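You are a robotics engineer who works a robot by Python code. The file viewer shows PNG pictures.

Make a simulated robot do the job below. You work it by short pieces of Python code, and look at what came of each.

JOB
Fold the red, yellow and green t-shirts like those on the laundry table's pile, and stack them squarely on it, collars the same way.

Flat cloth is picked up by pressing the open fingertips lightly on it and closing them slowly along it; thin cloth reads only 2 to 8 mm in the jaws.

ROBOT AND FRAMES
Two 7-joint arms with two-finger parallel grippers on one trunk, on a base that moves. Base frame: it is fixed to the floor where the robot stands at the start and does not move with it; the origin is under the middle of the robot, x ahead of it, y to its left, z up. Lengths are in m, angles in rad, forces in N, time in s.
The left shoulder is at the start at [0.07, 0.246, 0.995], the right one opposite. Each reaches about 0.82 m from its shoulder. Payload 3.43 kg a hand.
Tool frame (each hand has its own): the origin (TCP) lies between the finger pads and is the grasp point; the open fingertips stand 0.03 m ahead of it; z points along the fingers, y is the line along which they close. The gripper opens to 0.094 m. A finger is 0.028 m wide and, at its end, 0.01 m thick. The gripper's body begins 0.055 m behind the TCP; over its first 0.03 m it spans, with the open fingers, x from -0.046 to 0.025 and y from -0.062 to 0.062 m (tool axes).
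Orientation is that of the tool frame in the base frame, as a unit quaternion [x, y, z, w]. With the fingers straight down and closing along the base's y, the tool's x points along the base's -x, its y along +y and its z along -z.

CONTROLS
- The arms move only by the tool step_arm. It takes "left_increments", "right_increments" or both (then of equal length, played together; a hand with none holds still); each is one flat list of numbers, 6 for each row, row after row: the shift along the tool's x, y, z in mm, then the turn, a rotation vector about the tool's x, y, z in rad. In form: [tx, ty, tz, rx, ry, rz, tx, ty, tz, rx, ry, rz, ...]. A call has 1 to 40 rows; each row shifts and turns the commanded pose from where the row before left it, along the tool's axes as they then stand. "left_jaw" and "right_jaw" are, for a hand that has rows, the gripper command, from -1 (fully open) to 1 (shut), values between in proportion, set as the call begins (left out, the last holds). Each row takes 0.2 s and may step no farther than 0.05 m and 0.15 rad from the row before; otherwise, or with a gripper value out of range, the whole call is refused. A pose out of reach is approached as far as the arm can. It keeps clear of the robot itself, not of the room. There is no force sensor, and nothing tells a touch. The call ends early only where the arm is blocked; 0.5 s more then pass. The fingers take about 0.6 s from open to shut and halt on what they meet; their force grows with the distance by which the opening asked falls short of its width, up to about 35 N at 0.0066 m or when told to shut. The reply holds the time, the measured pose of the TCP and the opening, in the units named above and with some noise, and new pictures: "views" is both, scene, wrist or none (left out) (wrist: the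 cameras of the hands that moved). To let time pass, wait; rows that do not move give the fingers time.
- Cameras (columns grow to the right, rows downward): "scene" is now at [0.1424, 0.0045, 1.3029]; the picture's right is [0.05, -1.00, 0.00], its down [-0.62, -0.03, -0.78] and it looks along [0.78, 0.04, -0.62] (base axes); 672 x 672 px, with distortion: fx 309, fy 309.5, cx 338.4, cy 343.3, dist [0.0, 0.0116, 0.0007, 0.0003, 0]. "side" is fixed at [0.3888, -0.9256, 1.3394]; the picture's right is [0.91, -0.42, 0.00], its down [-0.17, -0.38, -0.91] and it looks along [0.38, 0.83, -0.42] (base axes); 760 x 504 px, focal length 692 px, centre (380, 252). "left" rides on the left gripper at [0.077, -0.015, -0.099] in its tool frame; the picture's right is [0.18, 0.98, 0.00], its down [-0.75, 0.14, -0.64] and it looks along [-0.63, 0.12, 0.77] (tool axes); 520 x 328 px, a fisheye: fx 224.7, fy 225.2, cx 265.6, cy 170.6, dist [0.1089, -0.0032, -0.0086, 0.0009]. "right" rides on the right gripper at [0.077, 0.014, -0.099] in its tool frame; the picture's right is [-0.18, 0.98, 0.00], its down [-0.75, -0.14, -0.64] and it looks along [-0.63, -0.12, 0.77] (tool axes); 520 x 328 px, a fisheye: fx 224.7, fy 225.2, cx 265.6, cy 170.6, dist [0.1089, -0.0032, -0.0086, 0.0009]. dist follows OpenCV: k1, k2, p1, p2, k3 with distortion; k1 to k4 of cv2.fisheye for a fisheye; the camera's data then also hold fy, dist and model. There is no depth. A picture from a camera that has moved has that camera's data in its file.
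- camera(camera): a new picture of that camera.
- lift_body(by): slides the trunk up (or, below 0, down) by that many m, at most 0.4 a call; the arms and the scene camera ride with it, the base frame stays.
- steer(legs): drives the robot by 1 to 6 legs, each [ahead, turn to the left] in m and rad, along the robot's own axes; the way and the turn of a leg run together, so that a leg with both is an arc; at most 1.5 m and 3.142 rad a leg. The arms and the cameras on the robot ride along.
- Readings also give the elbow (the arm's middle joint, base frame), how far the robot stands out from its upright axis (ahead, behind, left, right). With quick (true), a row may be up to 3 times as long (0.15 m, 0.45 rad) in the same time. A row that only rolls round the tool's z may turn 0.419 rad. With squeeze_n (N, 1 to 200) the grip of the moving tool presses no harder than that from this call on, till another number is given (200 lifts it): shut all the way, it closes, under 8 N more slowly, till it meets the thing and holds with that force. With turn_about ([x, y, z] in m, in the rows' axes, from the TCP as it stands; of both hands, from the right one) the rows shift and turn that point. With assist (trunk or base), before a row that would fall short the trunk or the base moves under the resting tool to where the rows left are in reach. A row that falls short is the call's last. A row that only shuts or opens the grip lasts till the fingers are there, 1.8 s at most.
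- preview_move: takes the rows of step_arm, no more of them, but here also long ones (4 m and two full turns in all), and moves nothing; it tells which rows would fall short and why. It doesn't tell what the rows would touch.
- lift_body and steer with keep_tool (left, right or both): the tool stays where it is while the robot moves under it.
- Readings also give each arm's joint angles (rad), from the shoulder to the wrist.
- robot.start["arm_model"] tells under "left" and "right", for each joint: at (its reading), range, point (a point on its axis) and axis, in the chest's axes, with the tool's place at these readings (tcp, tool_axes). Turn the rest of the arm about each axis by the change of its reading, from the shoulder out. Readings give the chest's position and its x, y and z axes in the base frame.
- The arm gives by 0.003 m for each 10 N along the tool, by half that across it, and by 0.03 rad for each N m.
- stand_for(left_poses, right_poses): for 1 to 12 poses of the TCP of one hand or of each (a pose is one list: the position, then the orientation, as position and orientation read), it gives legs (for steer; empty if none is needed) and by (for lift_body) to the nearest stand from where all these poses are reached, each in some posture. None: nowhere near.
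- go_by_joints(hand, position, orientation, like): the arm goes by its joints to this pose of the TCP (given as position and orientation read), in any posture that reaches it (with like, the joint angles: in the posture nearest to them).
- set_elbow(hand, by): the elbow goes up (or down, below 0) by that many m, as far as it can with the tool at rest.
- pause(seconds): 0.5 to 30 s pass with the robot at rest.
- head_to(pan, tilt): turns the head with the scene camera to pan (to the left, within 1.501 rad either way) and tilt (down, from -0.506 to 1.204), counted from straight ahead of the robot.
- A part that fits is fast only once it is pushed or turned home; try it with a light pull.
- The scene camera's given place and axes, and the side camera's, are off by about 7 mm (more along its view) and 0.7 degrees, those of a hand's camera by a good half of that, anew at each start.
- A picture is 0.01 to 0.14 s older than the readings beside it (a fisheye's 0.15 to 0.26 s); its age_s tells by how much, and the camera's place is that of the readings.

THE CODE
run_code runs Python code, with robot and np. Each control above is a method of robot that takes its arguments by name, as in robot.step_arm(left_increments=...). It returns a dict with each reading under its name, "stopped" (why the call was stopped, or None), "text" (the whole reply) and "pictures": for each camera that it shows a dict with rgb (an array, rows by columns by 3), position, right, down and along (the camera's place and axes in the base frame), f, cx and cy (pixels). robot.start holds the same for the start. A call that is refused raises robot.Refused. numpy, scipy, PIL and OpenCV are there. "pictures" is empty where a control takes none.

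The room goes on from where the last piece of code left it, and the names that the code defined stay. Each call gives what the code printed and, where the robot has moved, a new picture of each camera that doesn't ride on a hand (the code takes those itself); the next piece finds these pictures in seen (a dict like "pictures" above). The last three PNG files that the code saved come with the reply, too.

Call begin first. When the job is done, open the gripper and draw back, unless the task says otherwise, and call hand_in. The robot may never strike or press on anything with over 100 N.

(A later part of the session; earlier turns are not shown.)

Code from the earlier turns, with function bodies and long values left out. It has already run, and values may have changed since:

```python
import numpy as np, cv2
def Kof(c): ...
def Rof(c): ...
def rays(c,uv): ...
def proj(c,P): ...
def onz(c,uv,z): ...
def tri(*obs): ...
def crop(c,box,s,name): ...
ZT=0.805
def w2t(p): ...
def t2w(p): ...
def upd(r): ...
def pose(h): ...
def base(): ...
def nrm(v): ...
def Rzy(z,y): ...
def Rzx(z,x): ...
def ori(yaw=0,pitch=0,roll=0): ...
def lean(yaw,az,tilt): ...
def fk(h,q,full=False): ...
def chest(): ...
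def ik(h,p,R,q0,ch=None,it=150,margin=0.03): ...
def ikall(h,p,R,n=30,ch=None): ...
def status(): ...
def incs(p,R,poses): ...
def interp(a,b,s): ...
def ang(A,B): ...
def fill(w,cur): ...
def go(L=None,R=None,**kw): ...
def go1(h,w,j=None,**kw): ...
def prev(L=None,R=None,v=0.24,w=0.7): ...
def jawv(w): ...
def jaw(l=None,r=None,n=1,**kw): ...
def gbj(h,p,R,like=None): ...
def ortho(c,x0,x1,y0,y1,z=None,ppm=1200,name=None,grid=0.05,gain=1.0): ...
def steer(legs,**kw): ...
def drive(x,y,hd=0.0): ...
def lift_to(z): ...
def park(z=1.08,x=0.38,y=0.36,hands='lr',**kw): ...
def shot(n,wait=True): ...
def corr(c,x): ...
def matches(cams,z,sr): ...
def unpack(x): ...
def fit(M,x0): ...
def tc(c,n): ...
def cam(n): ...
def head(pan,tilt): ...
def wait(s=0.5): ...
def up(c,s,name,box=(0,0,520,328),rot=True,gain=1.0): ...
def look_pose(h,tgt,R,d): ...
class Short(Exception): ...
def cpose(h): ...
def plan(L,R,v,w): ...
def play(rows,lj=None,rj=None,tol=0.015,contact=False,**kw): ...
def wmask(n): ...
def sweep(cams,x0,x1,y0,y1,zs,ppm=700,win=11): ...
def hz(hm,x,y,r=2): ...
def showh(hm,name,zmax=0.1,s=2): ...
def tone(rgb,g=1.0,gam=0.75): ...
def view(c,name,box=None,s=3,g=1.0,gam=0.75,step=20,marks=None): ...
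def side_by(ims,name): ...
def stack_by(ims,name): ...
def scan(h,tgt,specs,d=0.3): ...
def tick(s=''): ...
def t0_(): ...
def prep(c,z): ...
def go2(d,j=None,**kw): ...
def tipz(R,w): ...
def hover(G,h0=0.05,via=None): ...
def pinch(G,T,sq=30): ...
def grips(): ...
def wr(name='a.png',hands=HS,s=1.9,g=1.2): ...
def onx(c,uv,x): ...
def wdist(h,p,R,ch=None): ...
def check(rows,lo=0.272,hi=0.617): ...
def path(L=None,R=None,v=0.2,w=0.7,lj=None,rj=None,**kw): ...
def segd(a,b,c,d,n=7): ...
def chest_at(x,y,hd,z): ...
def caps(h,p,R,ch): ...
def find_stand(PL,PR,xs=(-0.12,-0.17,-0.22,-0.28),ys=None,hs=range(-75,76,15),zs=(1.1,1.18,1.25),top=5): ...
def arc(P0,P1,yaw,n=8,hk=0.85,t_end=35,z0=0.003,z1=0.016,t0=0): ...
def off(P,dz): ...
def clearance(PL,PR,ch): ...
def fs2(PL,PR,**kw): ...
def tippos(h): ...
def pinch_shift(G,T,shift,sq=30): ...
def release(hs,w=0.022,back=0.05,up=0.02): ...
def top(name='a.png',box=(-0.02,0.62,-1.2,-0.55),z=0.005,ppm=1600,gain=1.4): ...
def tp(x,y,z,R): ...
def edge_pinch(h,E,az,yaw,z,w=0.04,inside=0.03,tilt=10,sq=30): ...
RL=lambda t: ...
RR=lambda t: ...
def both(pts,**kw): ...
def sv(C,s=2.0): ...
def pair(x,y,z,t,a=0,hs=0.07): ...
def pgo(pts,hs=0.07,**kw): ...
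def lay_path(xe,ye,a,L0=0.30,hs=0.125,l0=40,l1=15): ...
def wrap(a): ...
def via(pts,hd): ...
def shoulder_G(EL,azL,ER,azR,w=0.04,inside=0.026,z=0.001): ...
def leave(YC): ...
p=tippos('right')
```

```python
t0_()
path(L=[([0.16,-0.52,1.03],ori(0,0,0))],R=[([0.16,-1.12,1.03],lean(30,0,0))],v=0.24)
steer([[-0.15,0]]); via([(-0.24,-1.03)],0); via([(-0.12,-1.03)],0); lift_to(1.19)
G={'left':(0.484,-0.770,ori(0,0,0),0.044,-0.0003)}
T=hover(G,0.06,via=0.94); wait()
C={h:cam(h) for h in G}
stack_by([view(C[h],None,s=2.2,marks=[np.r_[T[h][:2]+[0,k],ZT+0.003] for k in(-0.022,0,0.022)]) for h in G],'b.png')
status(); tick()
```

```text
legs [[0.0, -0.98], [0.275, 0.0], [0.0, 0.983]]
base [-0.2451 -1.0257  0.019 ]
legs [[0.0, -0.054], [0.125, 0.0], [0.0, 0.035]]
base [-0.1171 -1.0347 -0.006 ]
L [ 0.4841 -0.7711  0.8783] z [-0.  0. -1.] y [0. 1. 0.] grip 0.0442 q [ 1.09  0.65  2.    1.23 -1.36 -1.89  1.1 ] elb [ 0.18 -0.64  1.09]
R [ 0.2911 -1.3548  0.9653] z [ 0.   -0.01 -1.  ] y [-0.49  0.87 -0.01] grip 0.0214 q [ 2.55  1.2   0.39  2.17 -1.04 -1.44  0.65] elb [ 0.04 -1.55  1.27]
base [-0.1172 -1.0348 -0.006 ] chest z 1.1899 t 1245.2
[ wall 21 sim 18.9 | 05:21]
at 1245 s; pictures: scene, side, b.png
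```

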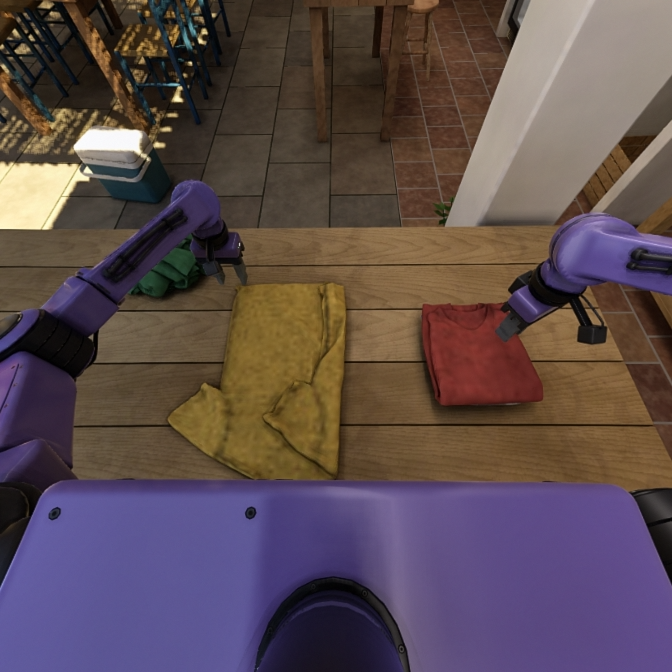

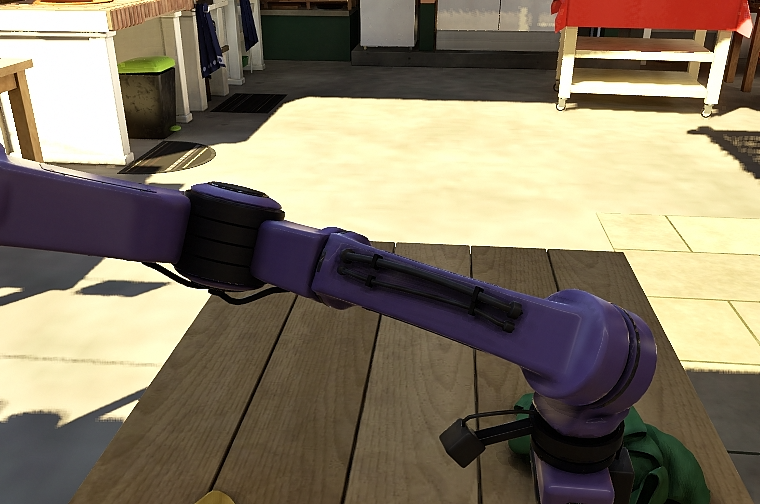

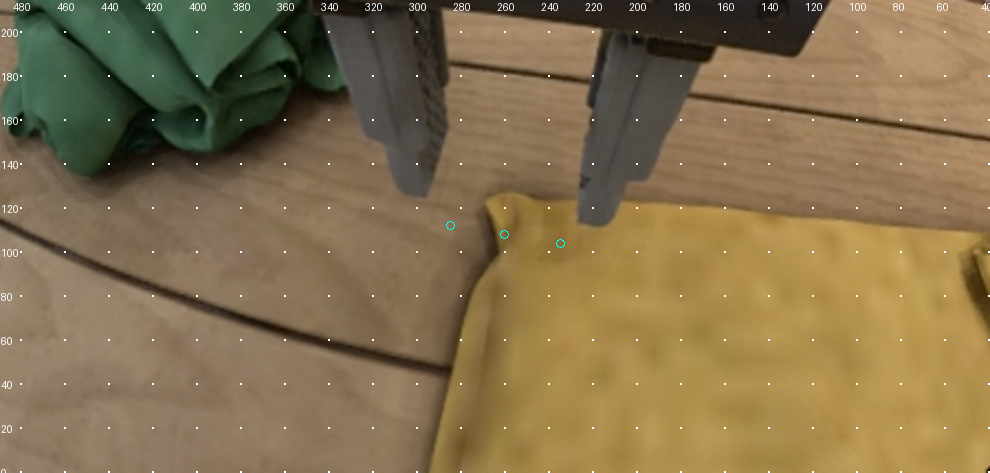

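```python
t0_()
pinch_shift(G,T,{'left':(0,-0.014)})
p=tippos('left'); print(p)
A=arc((0.485,p[1]),(0.486,-0.896),0,n=6,hk=0.85,z0=0.003,z1=0.016,t_end=35)
go1('left',A[1:],v=0.12)
grips(); wr('b.png',hands=('left',),s=2.2)
release(['left'])
go1('left',([0.3,-0.62,1.0],ori(0,0,0)),v=0.24)
lift_to(1.26); steer([[-0.13,0]])
c=top('a.png',box=(-0.03,0.6,-1.25,-0.6)); tick()
```

```text
down {'left': array([ 0.0014, -0.0005,  0.0023])}
grip {'left': 0.003, 'right': 0.0214}
[ 0.4848 -0.7844  0.8026]
grip {'left': 0.003, 'right': 0.0214}
[ wall 56 sim 13.1 | 05:22]
at 1258 s; pictures: scene, side, b.png, a.png
```

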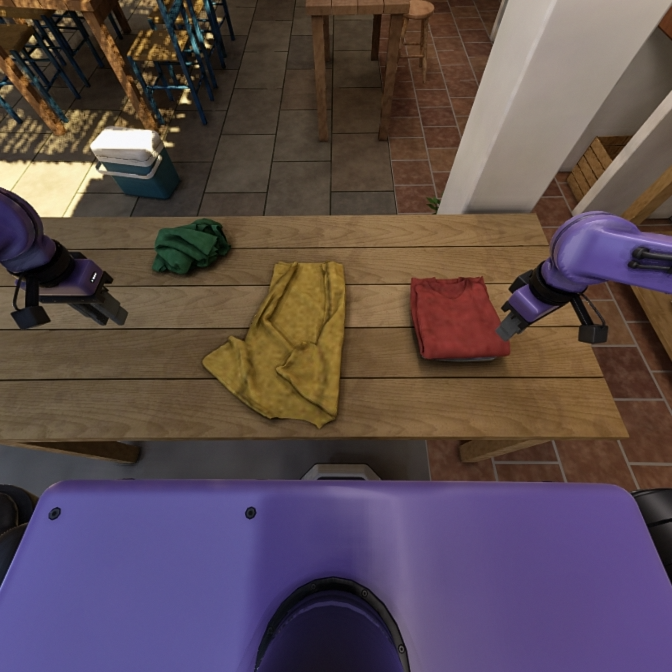

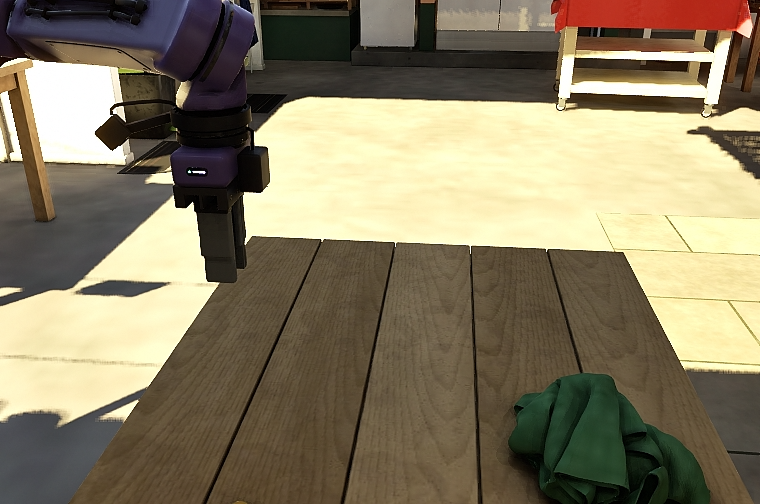

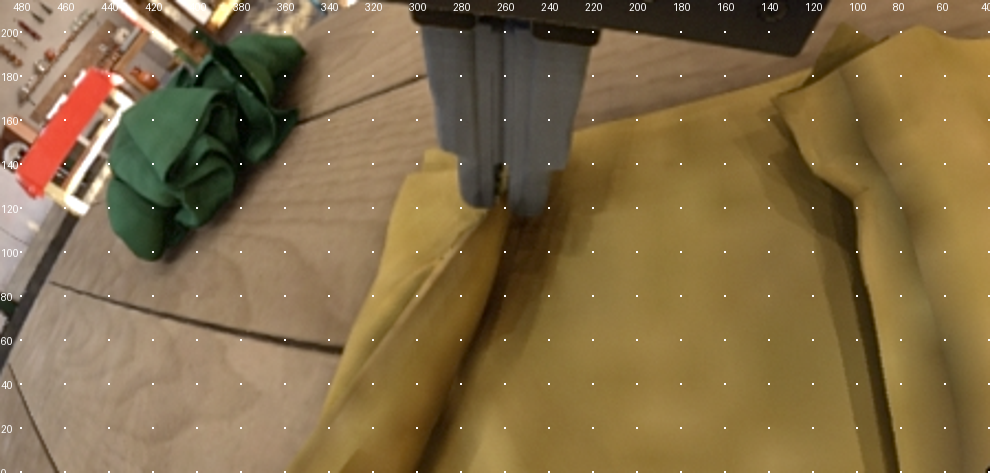

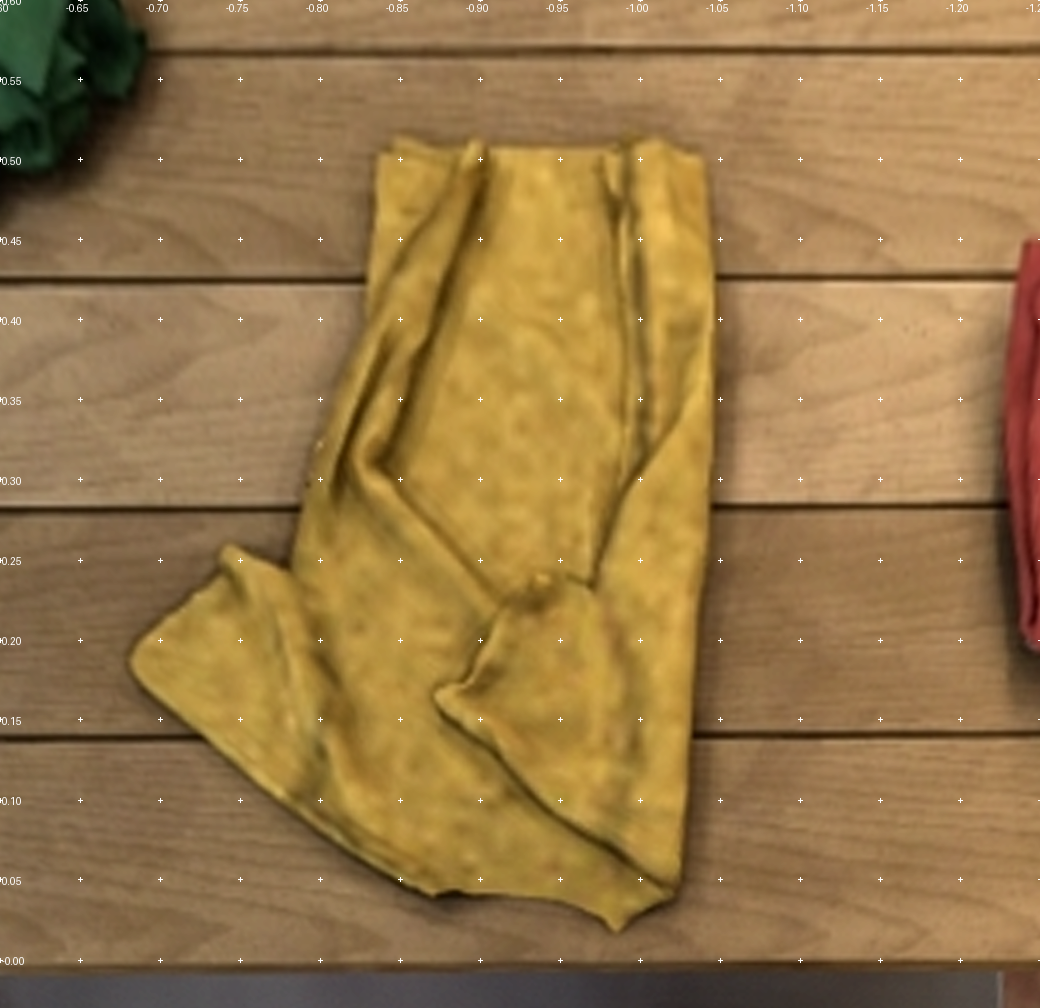

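```python
t0_()
G={'left':(0.185,-0.686,ori(0,0,0),0.044,-0.0003)}
T=hover(G,0.06,via=0.94); wait()
C={h:cam(h) for h in G}
stack_by([view(C[h],None,s=2.2,marks=[np.r_[T[h][:2]+[0,k],ZT+0.003] for k in(-0.022,0,0.022)]) for h in G],'b.png')
pinch_shift(G,T,{'left':(0,-0.014)})
p=tippos('left'); print(p)
go1('left',[tp(0.175,-0.698,0.014,ori(5,0,0)),tp(0.150,-0.693,0.016,ori(12,0,0))],v=0.06)
c=top('a.png',box=(-0.03,0.6,-1.25,-0.6)); grips(); tick()
```

```text
down {'left': array([-0.0015,  0.0016,  0.002 ])}
grip {'left': 0.0024, 'right': 0.0214}
[ 0.1841 -0.6978  0.8018]
grip {'left': 0.0024, 'right': 0.0214}
[ wall 38 sim 7.5 | 05:23]
at 1266 s; pictures: scene, side, b.png, a.png
```

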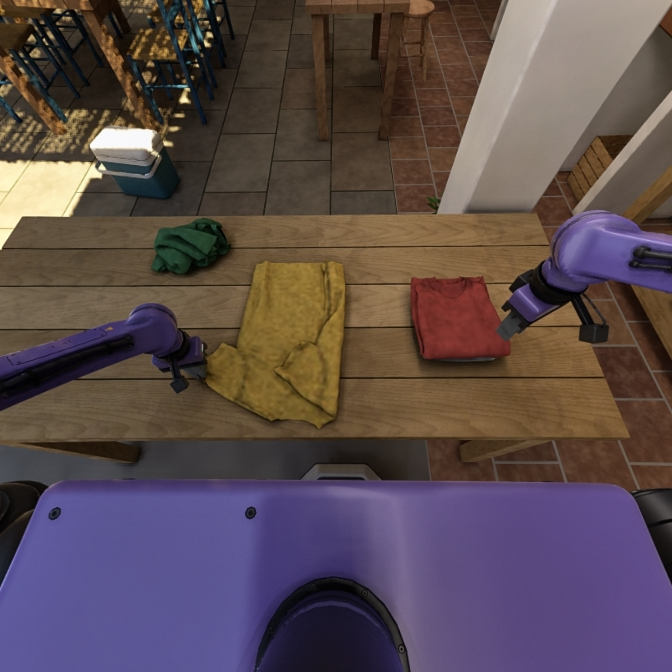

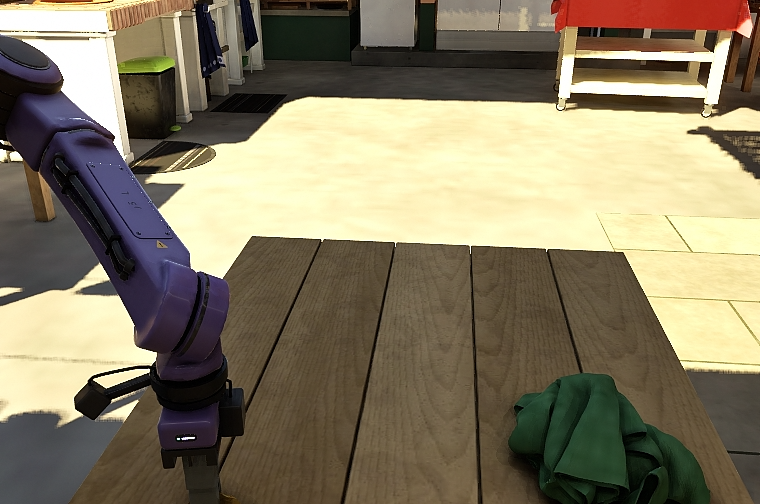

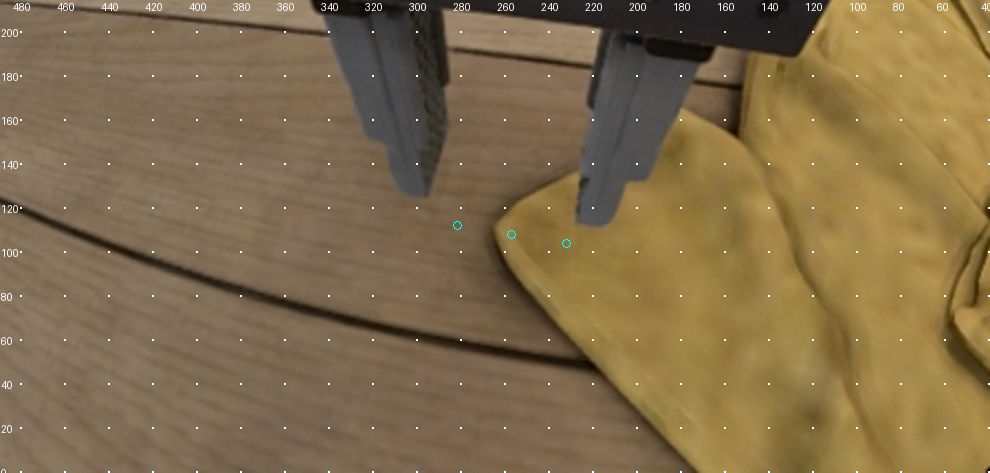

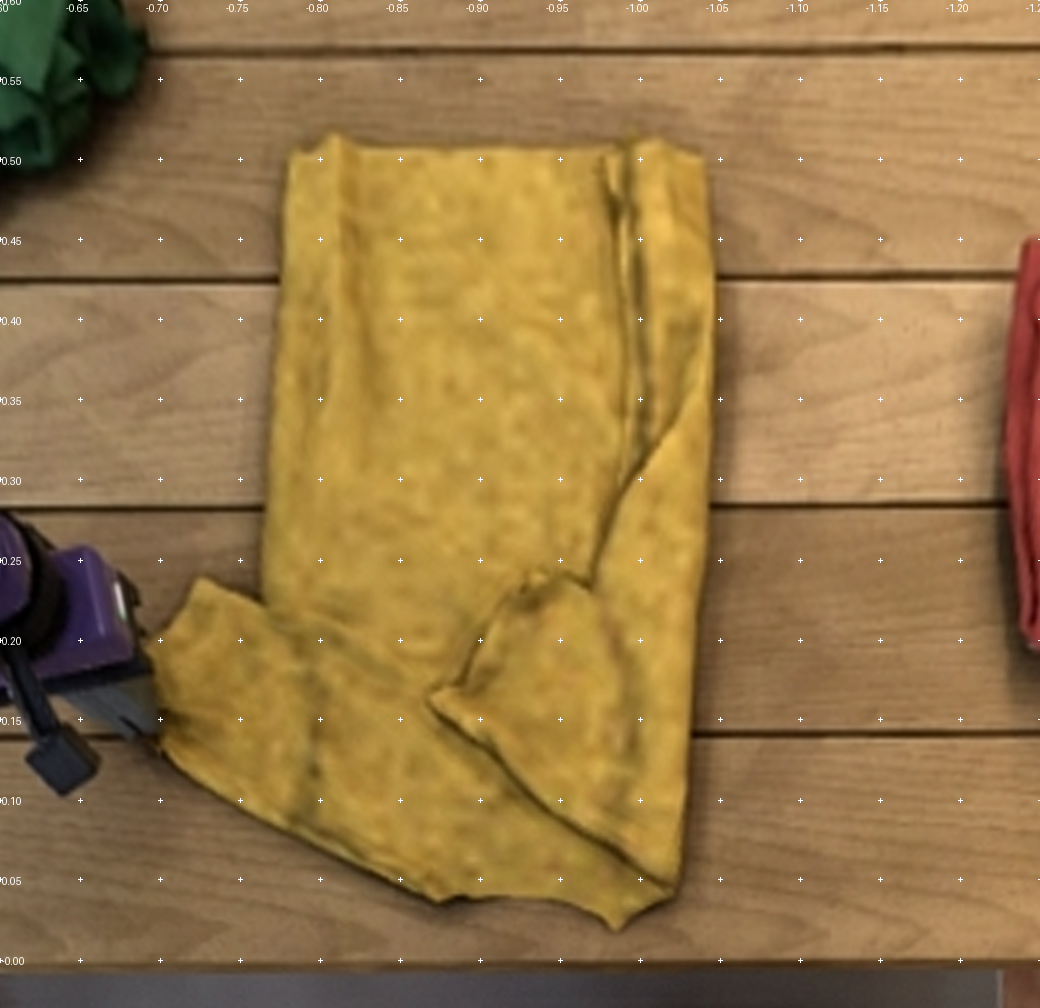

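```python
t0_()
A=arc((0.152,-0.695),(0.155,-0.972),6,hk=0.8,z0=0.016,z1=0.028)
go1('left',A[1:],v=0.16)
grips(); wr('b.png',hands=('left',),s=2.2)
c=top('a.png',box=(-0.03,0.6,-1.25,-0.6)); tick()
```

```text
grip {'left': 0.0024, 'right': 0.0214}
[ wall 34 sim 4.1 | 05:24]
at 1270 s; pictures: scene, side, b.png, a.png
```

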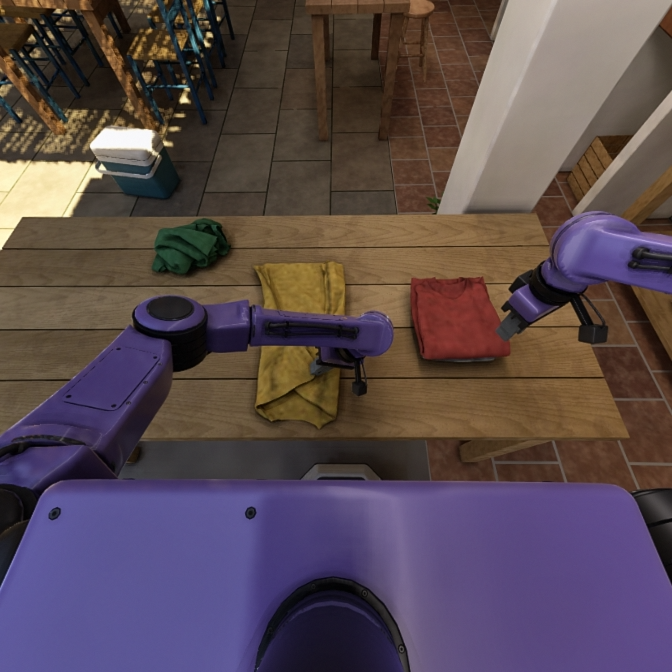

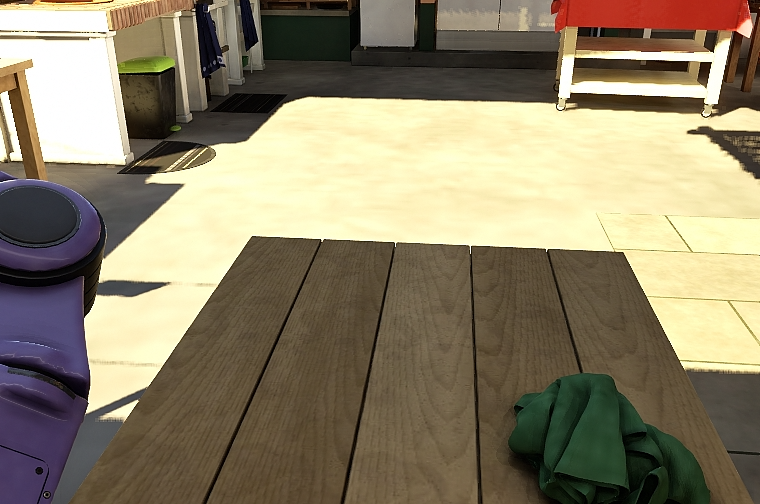

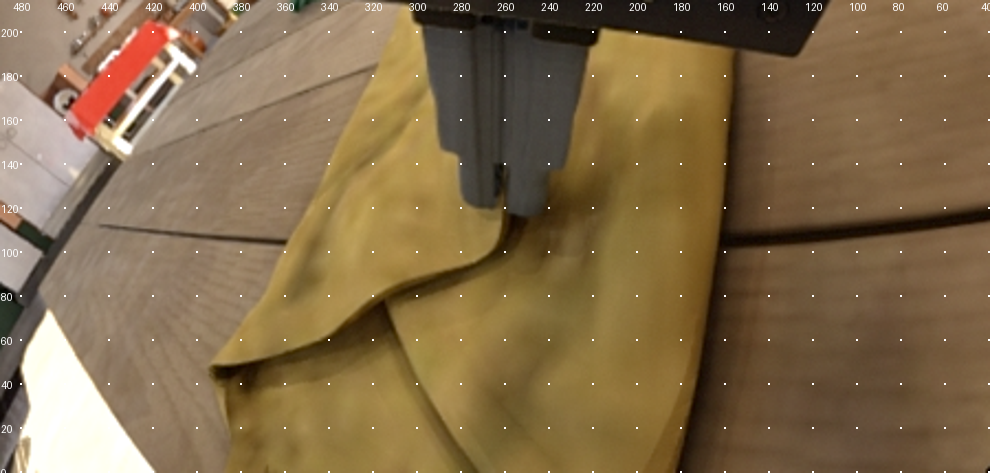

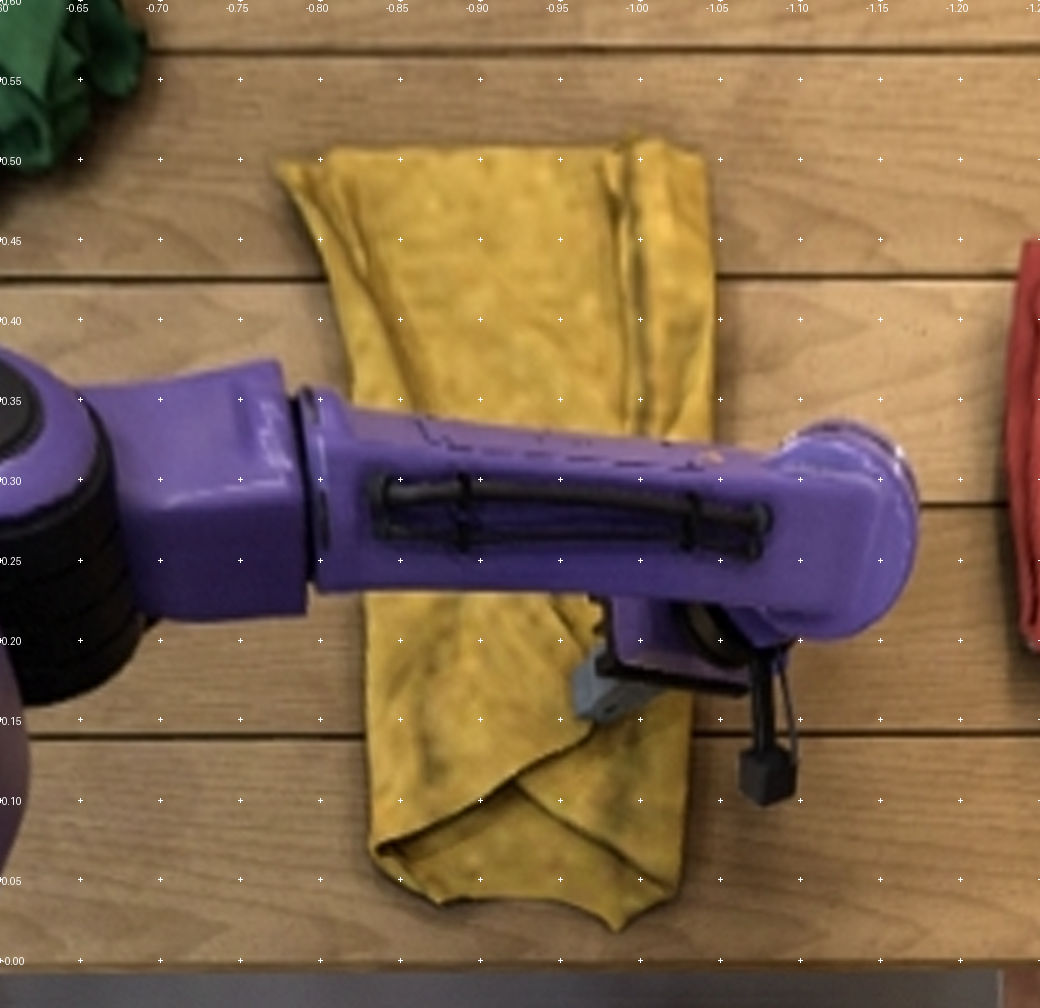

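```python
t0_()
R=pose('left')[1]
go1('left',tp(0.147,-0.977,0.024,R),v=0.05)
release(['left'])
go1('left',([0.25,-0.66,1.0],ori(0,0,0)),v=0.24)
c=top('a.png',box=(-0.03,0.6,-1.25,-0.6))
steer([[0.13,0]]); lift_to(1.19)
G={'left':(0.482,-0.783,ori(0,0,0),0.040,-0.0003)}
T=hover(G,0.06,via=0.94); wait()
C={h:cam(h) for h in G}
stack_by([view(C[h],None,s=2.2,marks=[np.r_[T[h][:2]+[0,k],ZT+0.003] for k in(-0.02,0,0.02)]) for h in G],'b.png')
tick()
```

```text
[ wall 38 sim 11.6 | 05:25]
at 1282 s; pictures: scene, side, a.png, b.png
```

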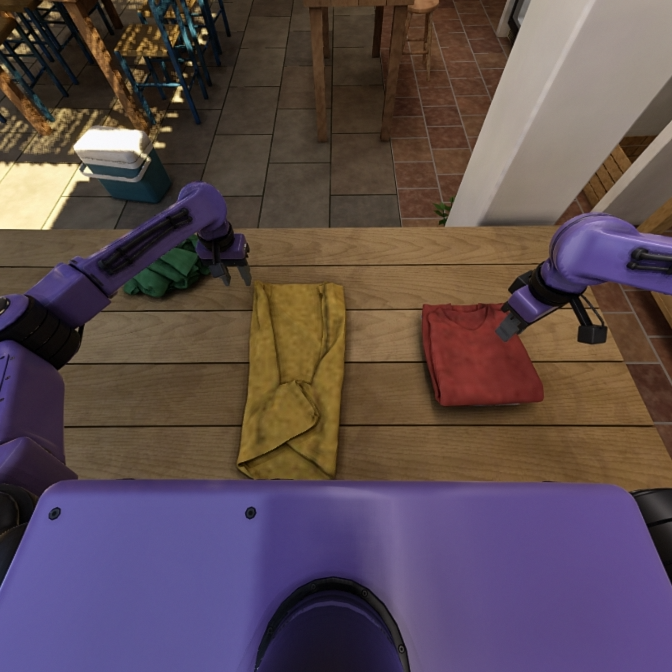

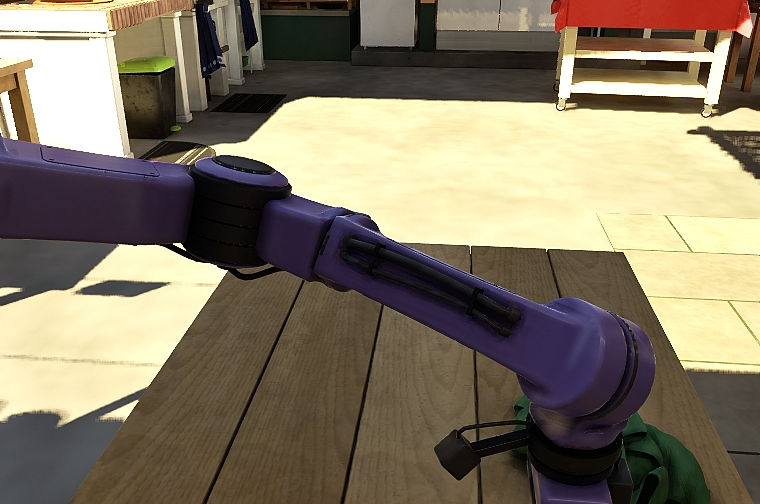

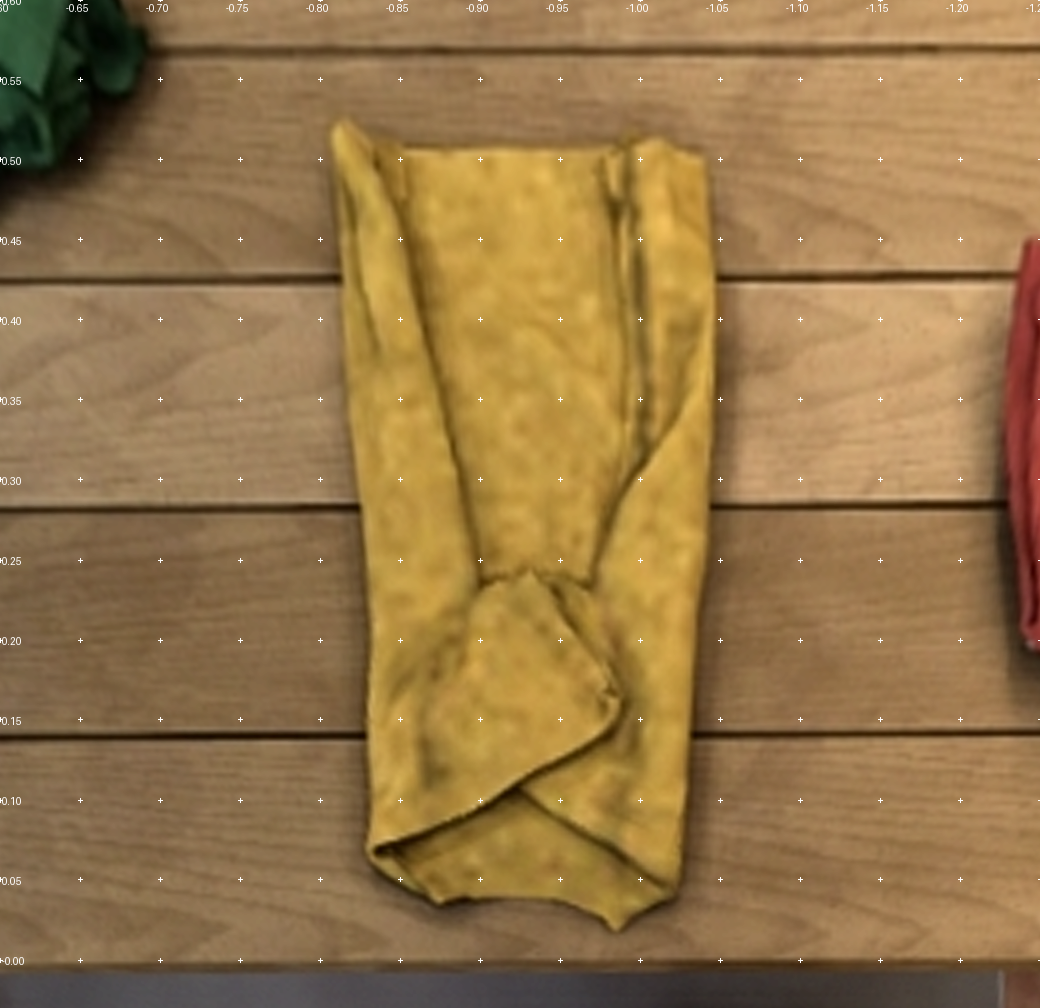

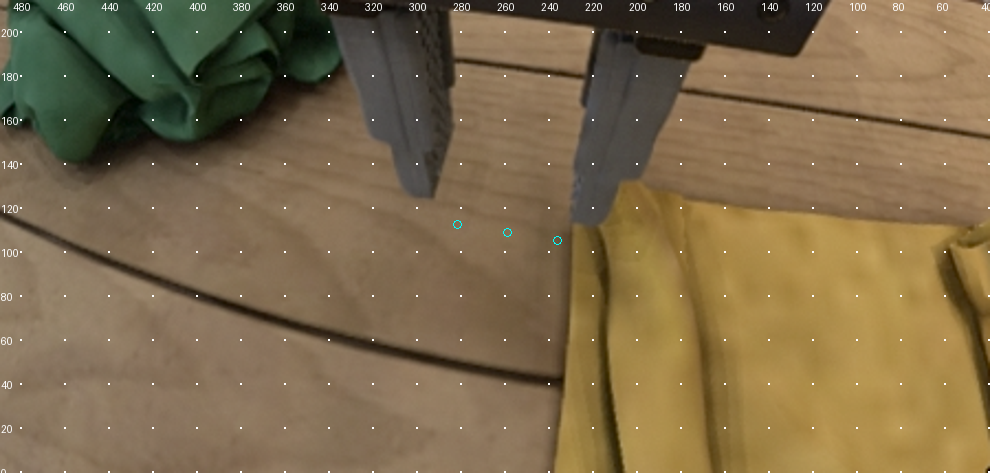

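```python
t0_()
V=[]
for p,R in (([0.475,-0.80,0.90],lean(-80,-80,15)),([0.47,-0.835,0.905],lean(-10,-10,0))):
    go1('left',(p+np.array([0,0,0.02]),R),j=-1,v=0.24); go1('left',(p,R),v=0.15); wait(); V.append(cam('left'))
stack_by([view(c,None,box=(130,30,410,200),s=3.6) for c in V],'a.png'); tick()
```

```text
[ wall 11 sim 7.8 | 05:25]
at 1289 s; pictures: scene, side, a.png
```

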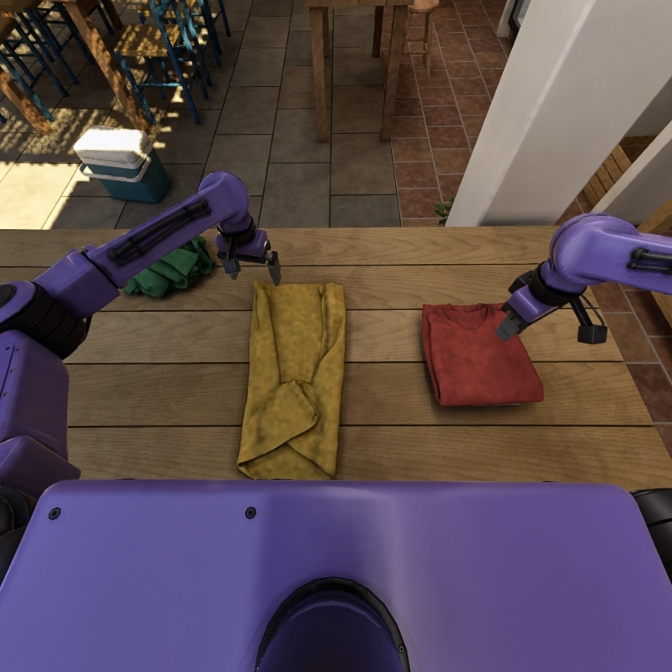

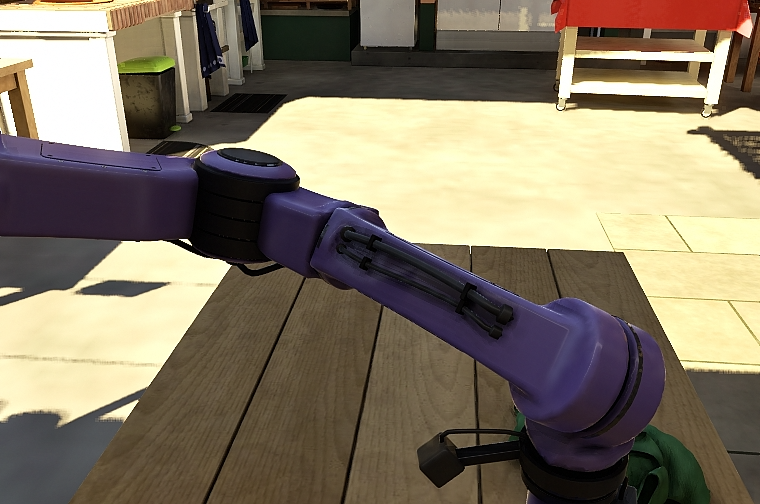

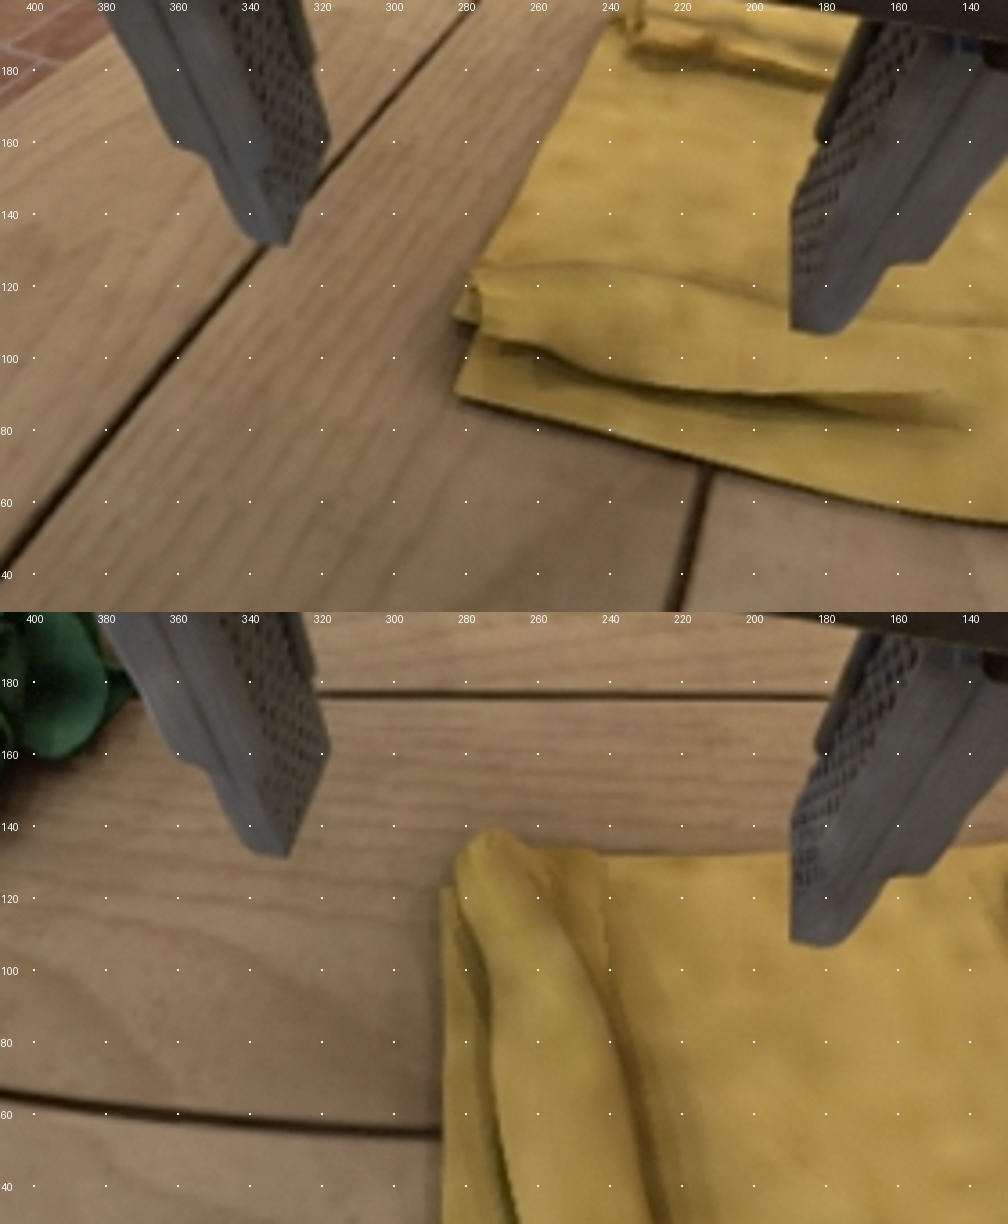

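```python
for nm,o in (('end',[(V[0],(277,121)),(V[1],(273,139))]),('outer',[(V[0],(283,90)),(V[1],(287,123))])):
    p,e=tri(*o); print(nm,(p-[0,0,ZT]).round(4),np.round(e,4))
hm=sweep(V,0.40,0.53,-0.90,-0.78,ZT+np.arange(0,0.05,0.0015),ppm=1200); showh(hm,'c.png',zmax=0.04,s=4)
```

```text
end [ 0.4971 -0.8222  0.0347] [0. 0.]
outer [ 0.496  -0.8076  0.0071] [0.0008 0.0008]
at 1289 s; pictures: c.png
```

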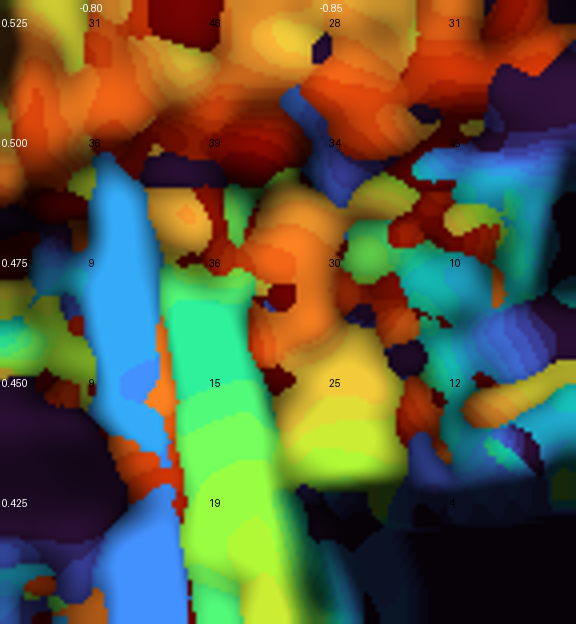

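```python
t0_()
R=ori(-8,0,0)
go1('left',tp(0.480,-0.832,0.06,R),j=jawv(0.046),v=0.2)
go1('left',tp(0.480,-0.832,0.018,R),v=0.1)
jaw(l=1,squeeze_n=30); grips()
go1('left',[tp(0.481,-0.84,0.034,R),tp(0.483,-0.87,0.036,lean(-4,90,15)),tp(0.484,-0.893,0.018,lean(0,90,35))],v=0.08)
grips(); wr('b.png',hands=('left',),s=2.2)
release(['left'])
go1('left',([0.3,-0.62,1.0],ori(0,0,0)),v=0.24)
c=top('a.png',box=(-0.03,0.6,-1.25,-0.6)); tick()
```

```text
grip {'left': 0.0027, 'right': 0.0214}
grip {'left': 0.0027, 'right': 0.0214}
[ wall 63 sim 11.2 | 05:27]
at 1301 s; pictures: scene, side, b.png, a.png
```

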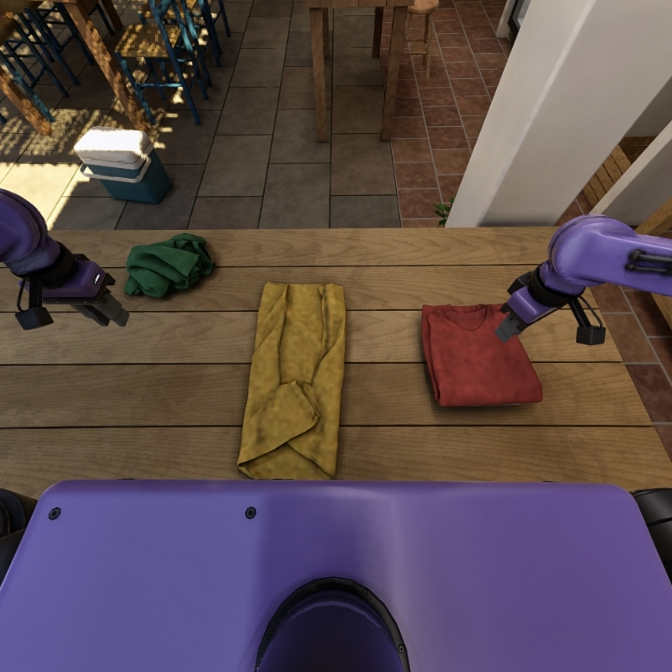

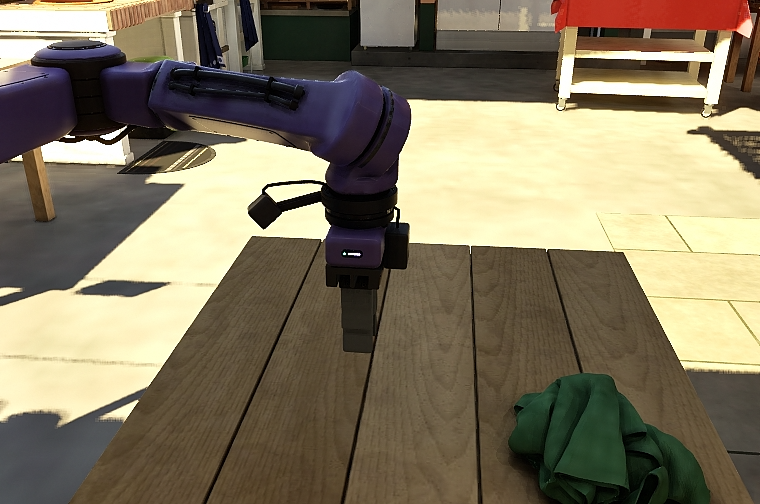

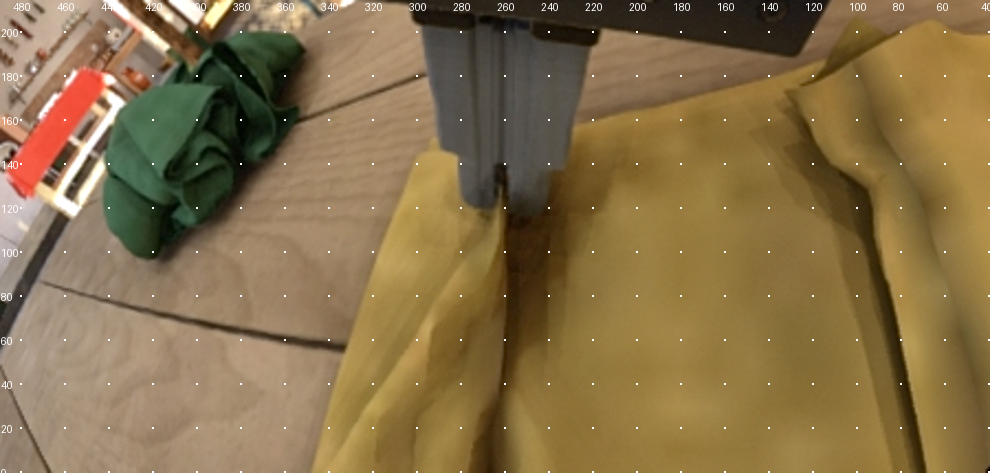

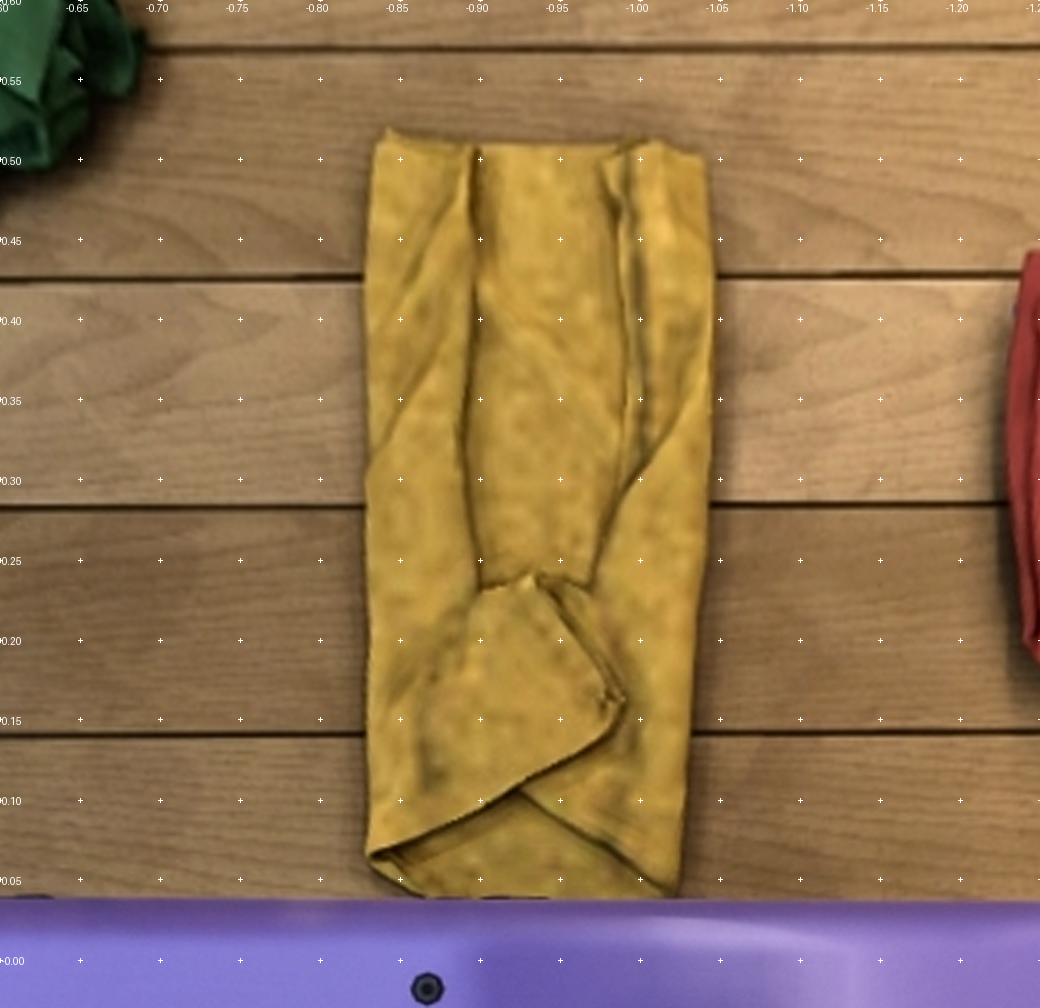

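```python
t0_()
go1('right',([0.36,-1.08,0.96],ori(0,0,0)),v=0.24)
c1=edge_pinch('right',(0.415,-0.990),-90,0,0.008,w=0.038,inside=0.026,tilt=0)
view(c1,'b.png',s=2.2)
p=tippos('right'); print(p)
go1('right',[tp(p[0],p[1]+0.003,0.016,lean(0,-90,15)),tp(p[0],p[1]+0.006,0.016,lean(0,-90,35))],v=0.05)
release(['right'])
go1('right',([0.3,-1.25,1.02],ori(0,0,0)),v=0.24)
lift_to(1.26); steer([[-0.15,0]]); via([(-0.45,-1.03,-1)],0); via([(-0.33,-0.935)],0)
c=top('a.png',box=(-0.03,0.6,-1.25,-0.6)); tick()
```

```text
grip {'left': 0.0216, 'right': 0.0025}
[ 0.4164 -0.992   0.8088]
REACH right [0.583 0.6   0.618 0.635 0.654]
Traceback (most recent call last):
  File "code178", line 6, in <module>
    go1('right',[tp(p[0],p[1]+0.003,0.016,lean(0,-90,15)),tp(p[0],p[1]+0.006,0.016,lean(0,-90,35))],v=0.05)
    ~~~^^^^^^^^^^^^^^^^^^^^^^^^^^^^^^^^^^^^^^^^^^^^^^^^^^^^^^^^^^^^^^^^^^^^^^^^^^^^^^^^^^^^^^^^^^^^^^^^^^^^
Short
at 1307 s; pictures: scene, side, b.png
```

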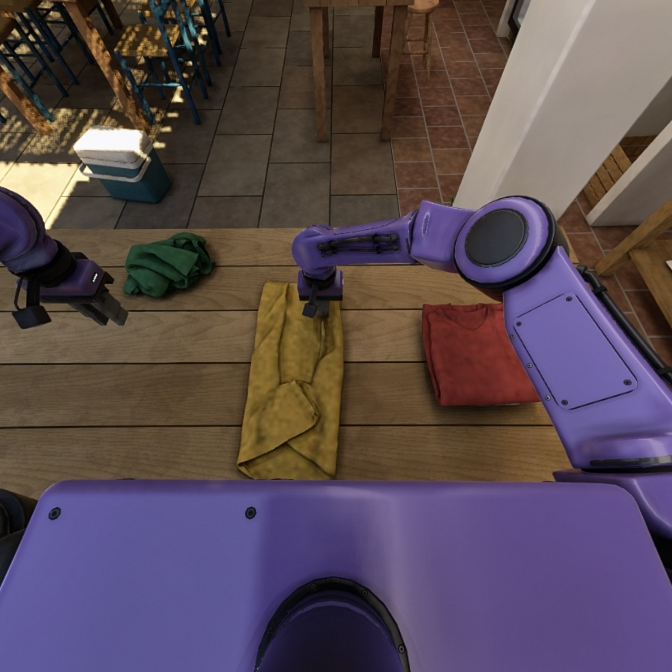

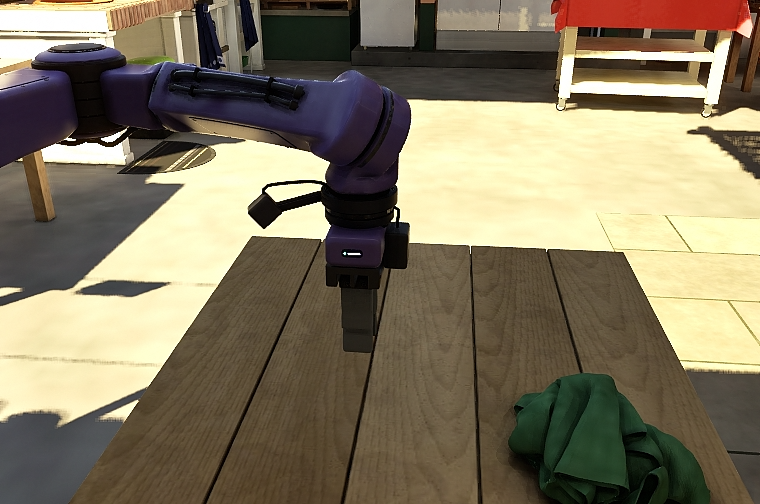

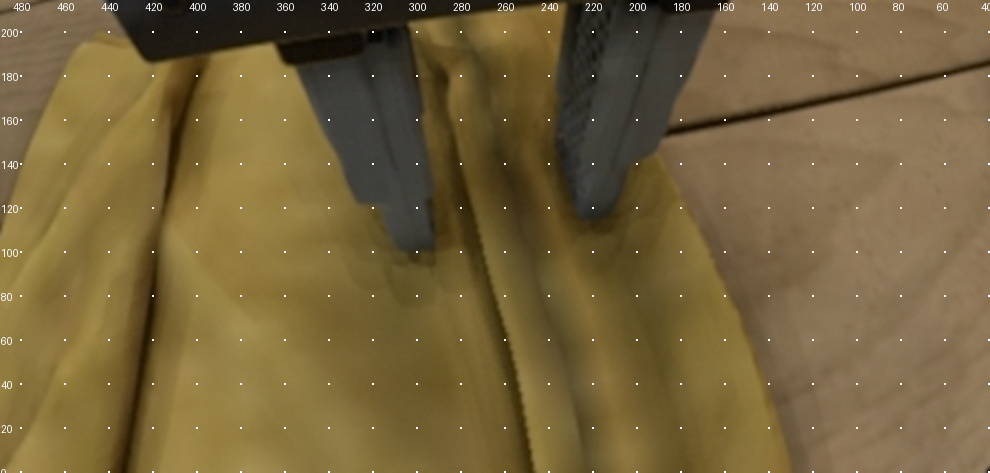

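```python
t0_()
go1('right',[tp(p[0],p[1]+0.008,0.016,lean(0,-90,10))],v=0.05)
jaw(r=jawv(0.024),n=3)
go1('right',[tp(p[0]-0.005,p[1]+0.012,0.06,lean(0,-90,5)),([0.3,-1.25,1.02],ori(0,0,0))],v=0.2)
lift_to(1.26); steer([[-0.35,0]]); via([(-0.33,-0.935)],0)
c=top('a.png',box=(-0.03,0.6,-1.25,-0.6)); tick()
```

```text
legs [[0.0, 0.65], [0.162, 0.0], [0.0, -0.645]]
base [-0.3335 -0.9341 -0.002 ]
[ wall 34 sim 13.9 | 05:28]
at 1320 s; pictures: scene, side, a.png
```

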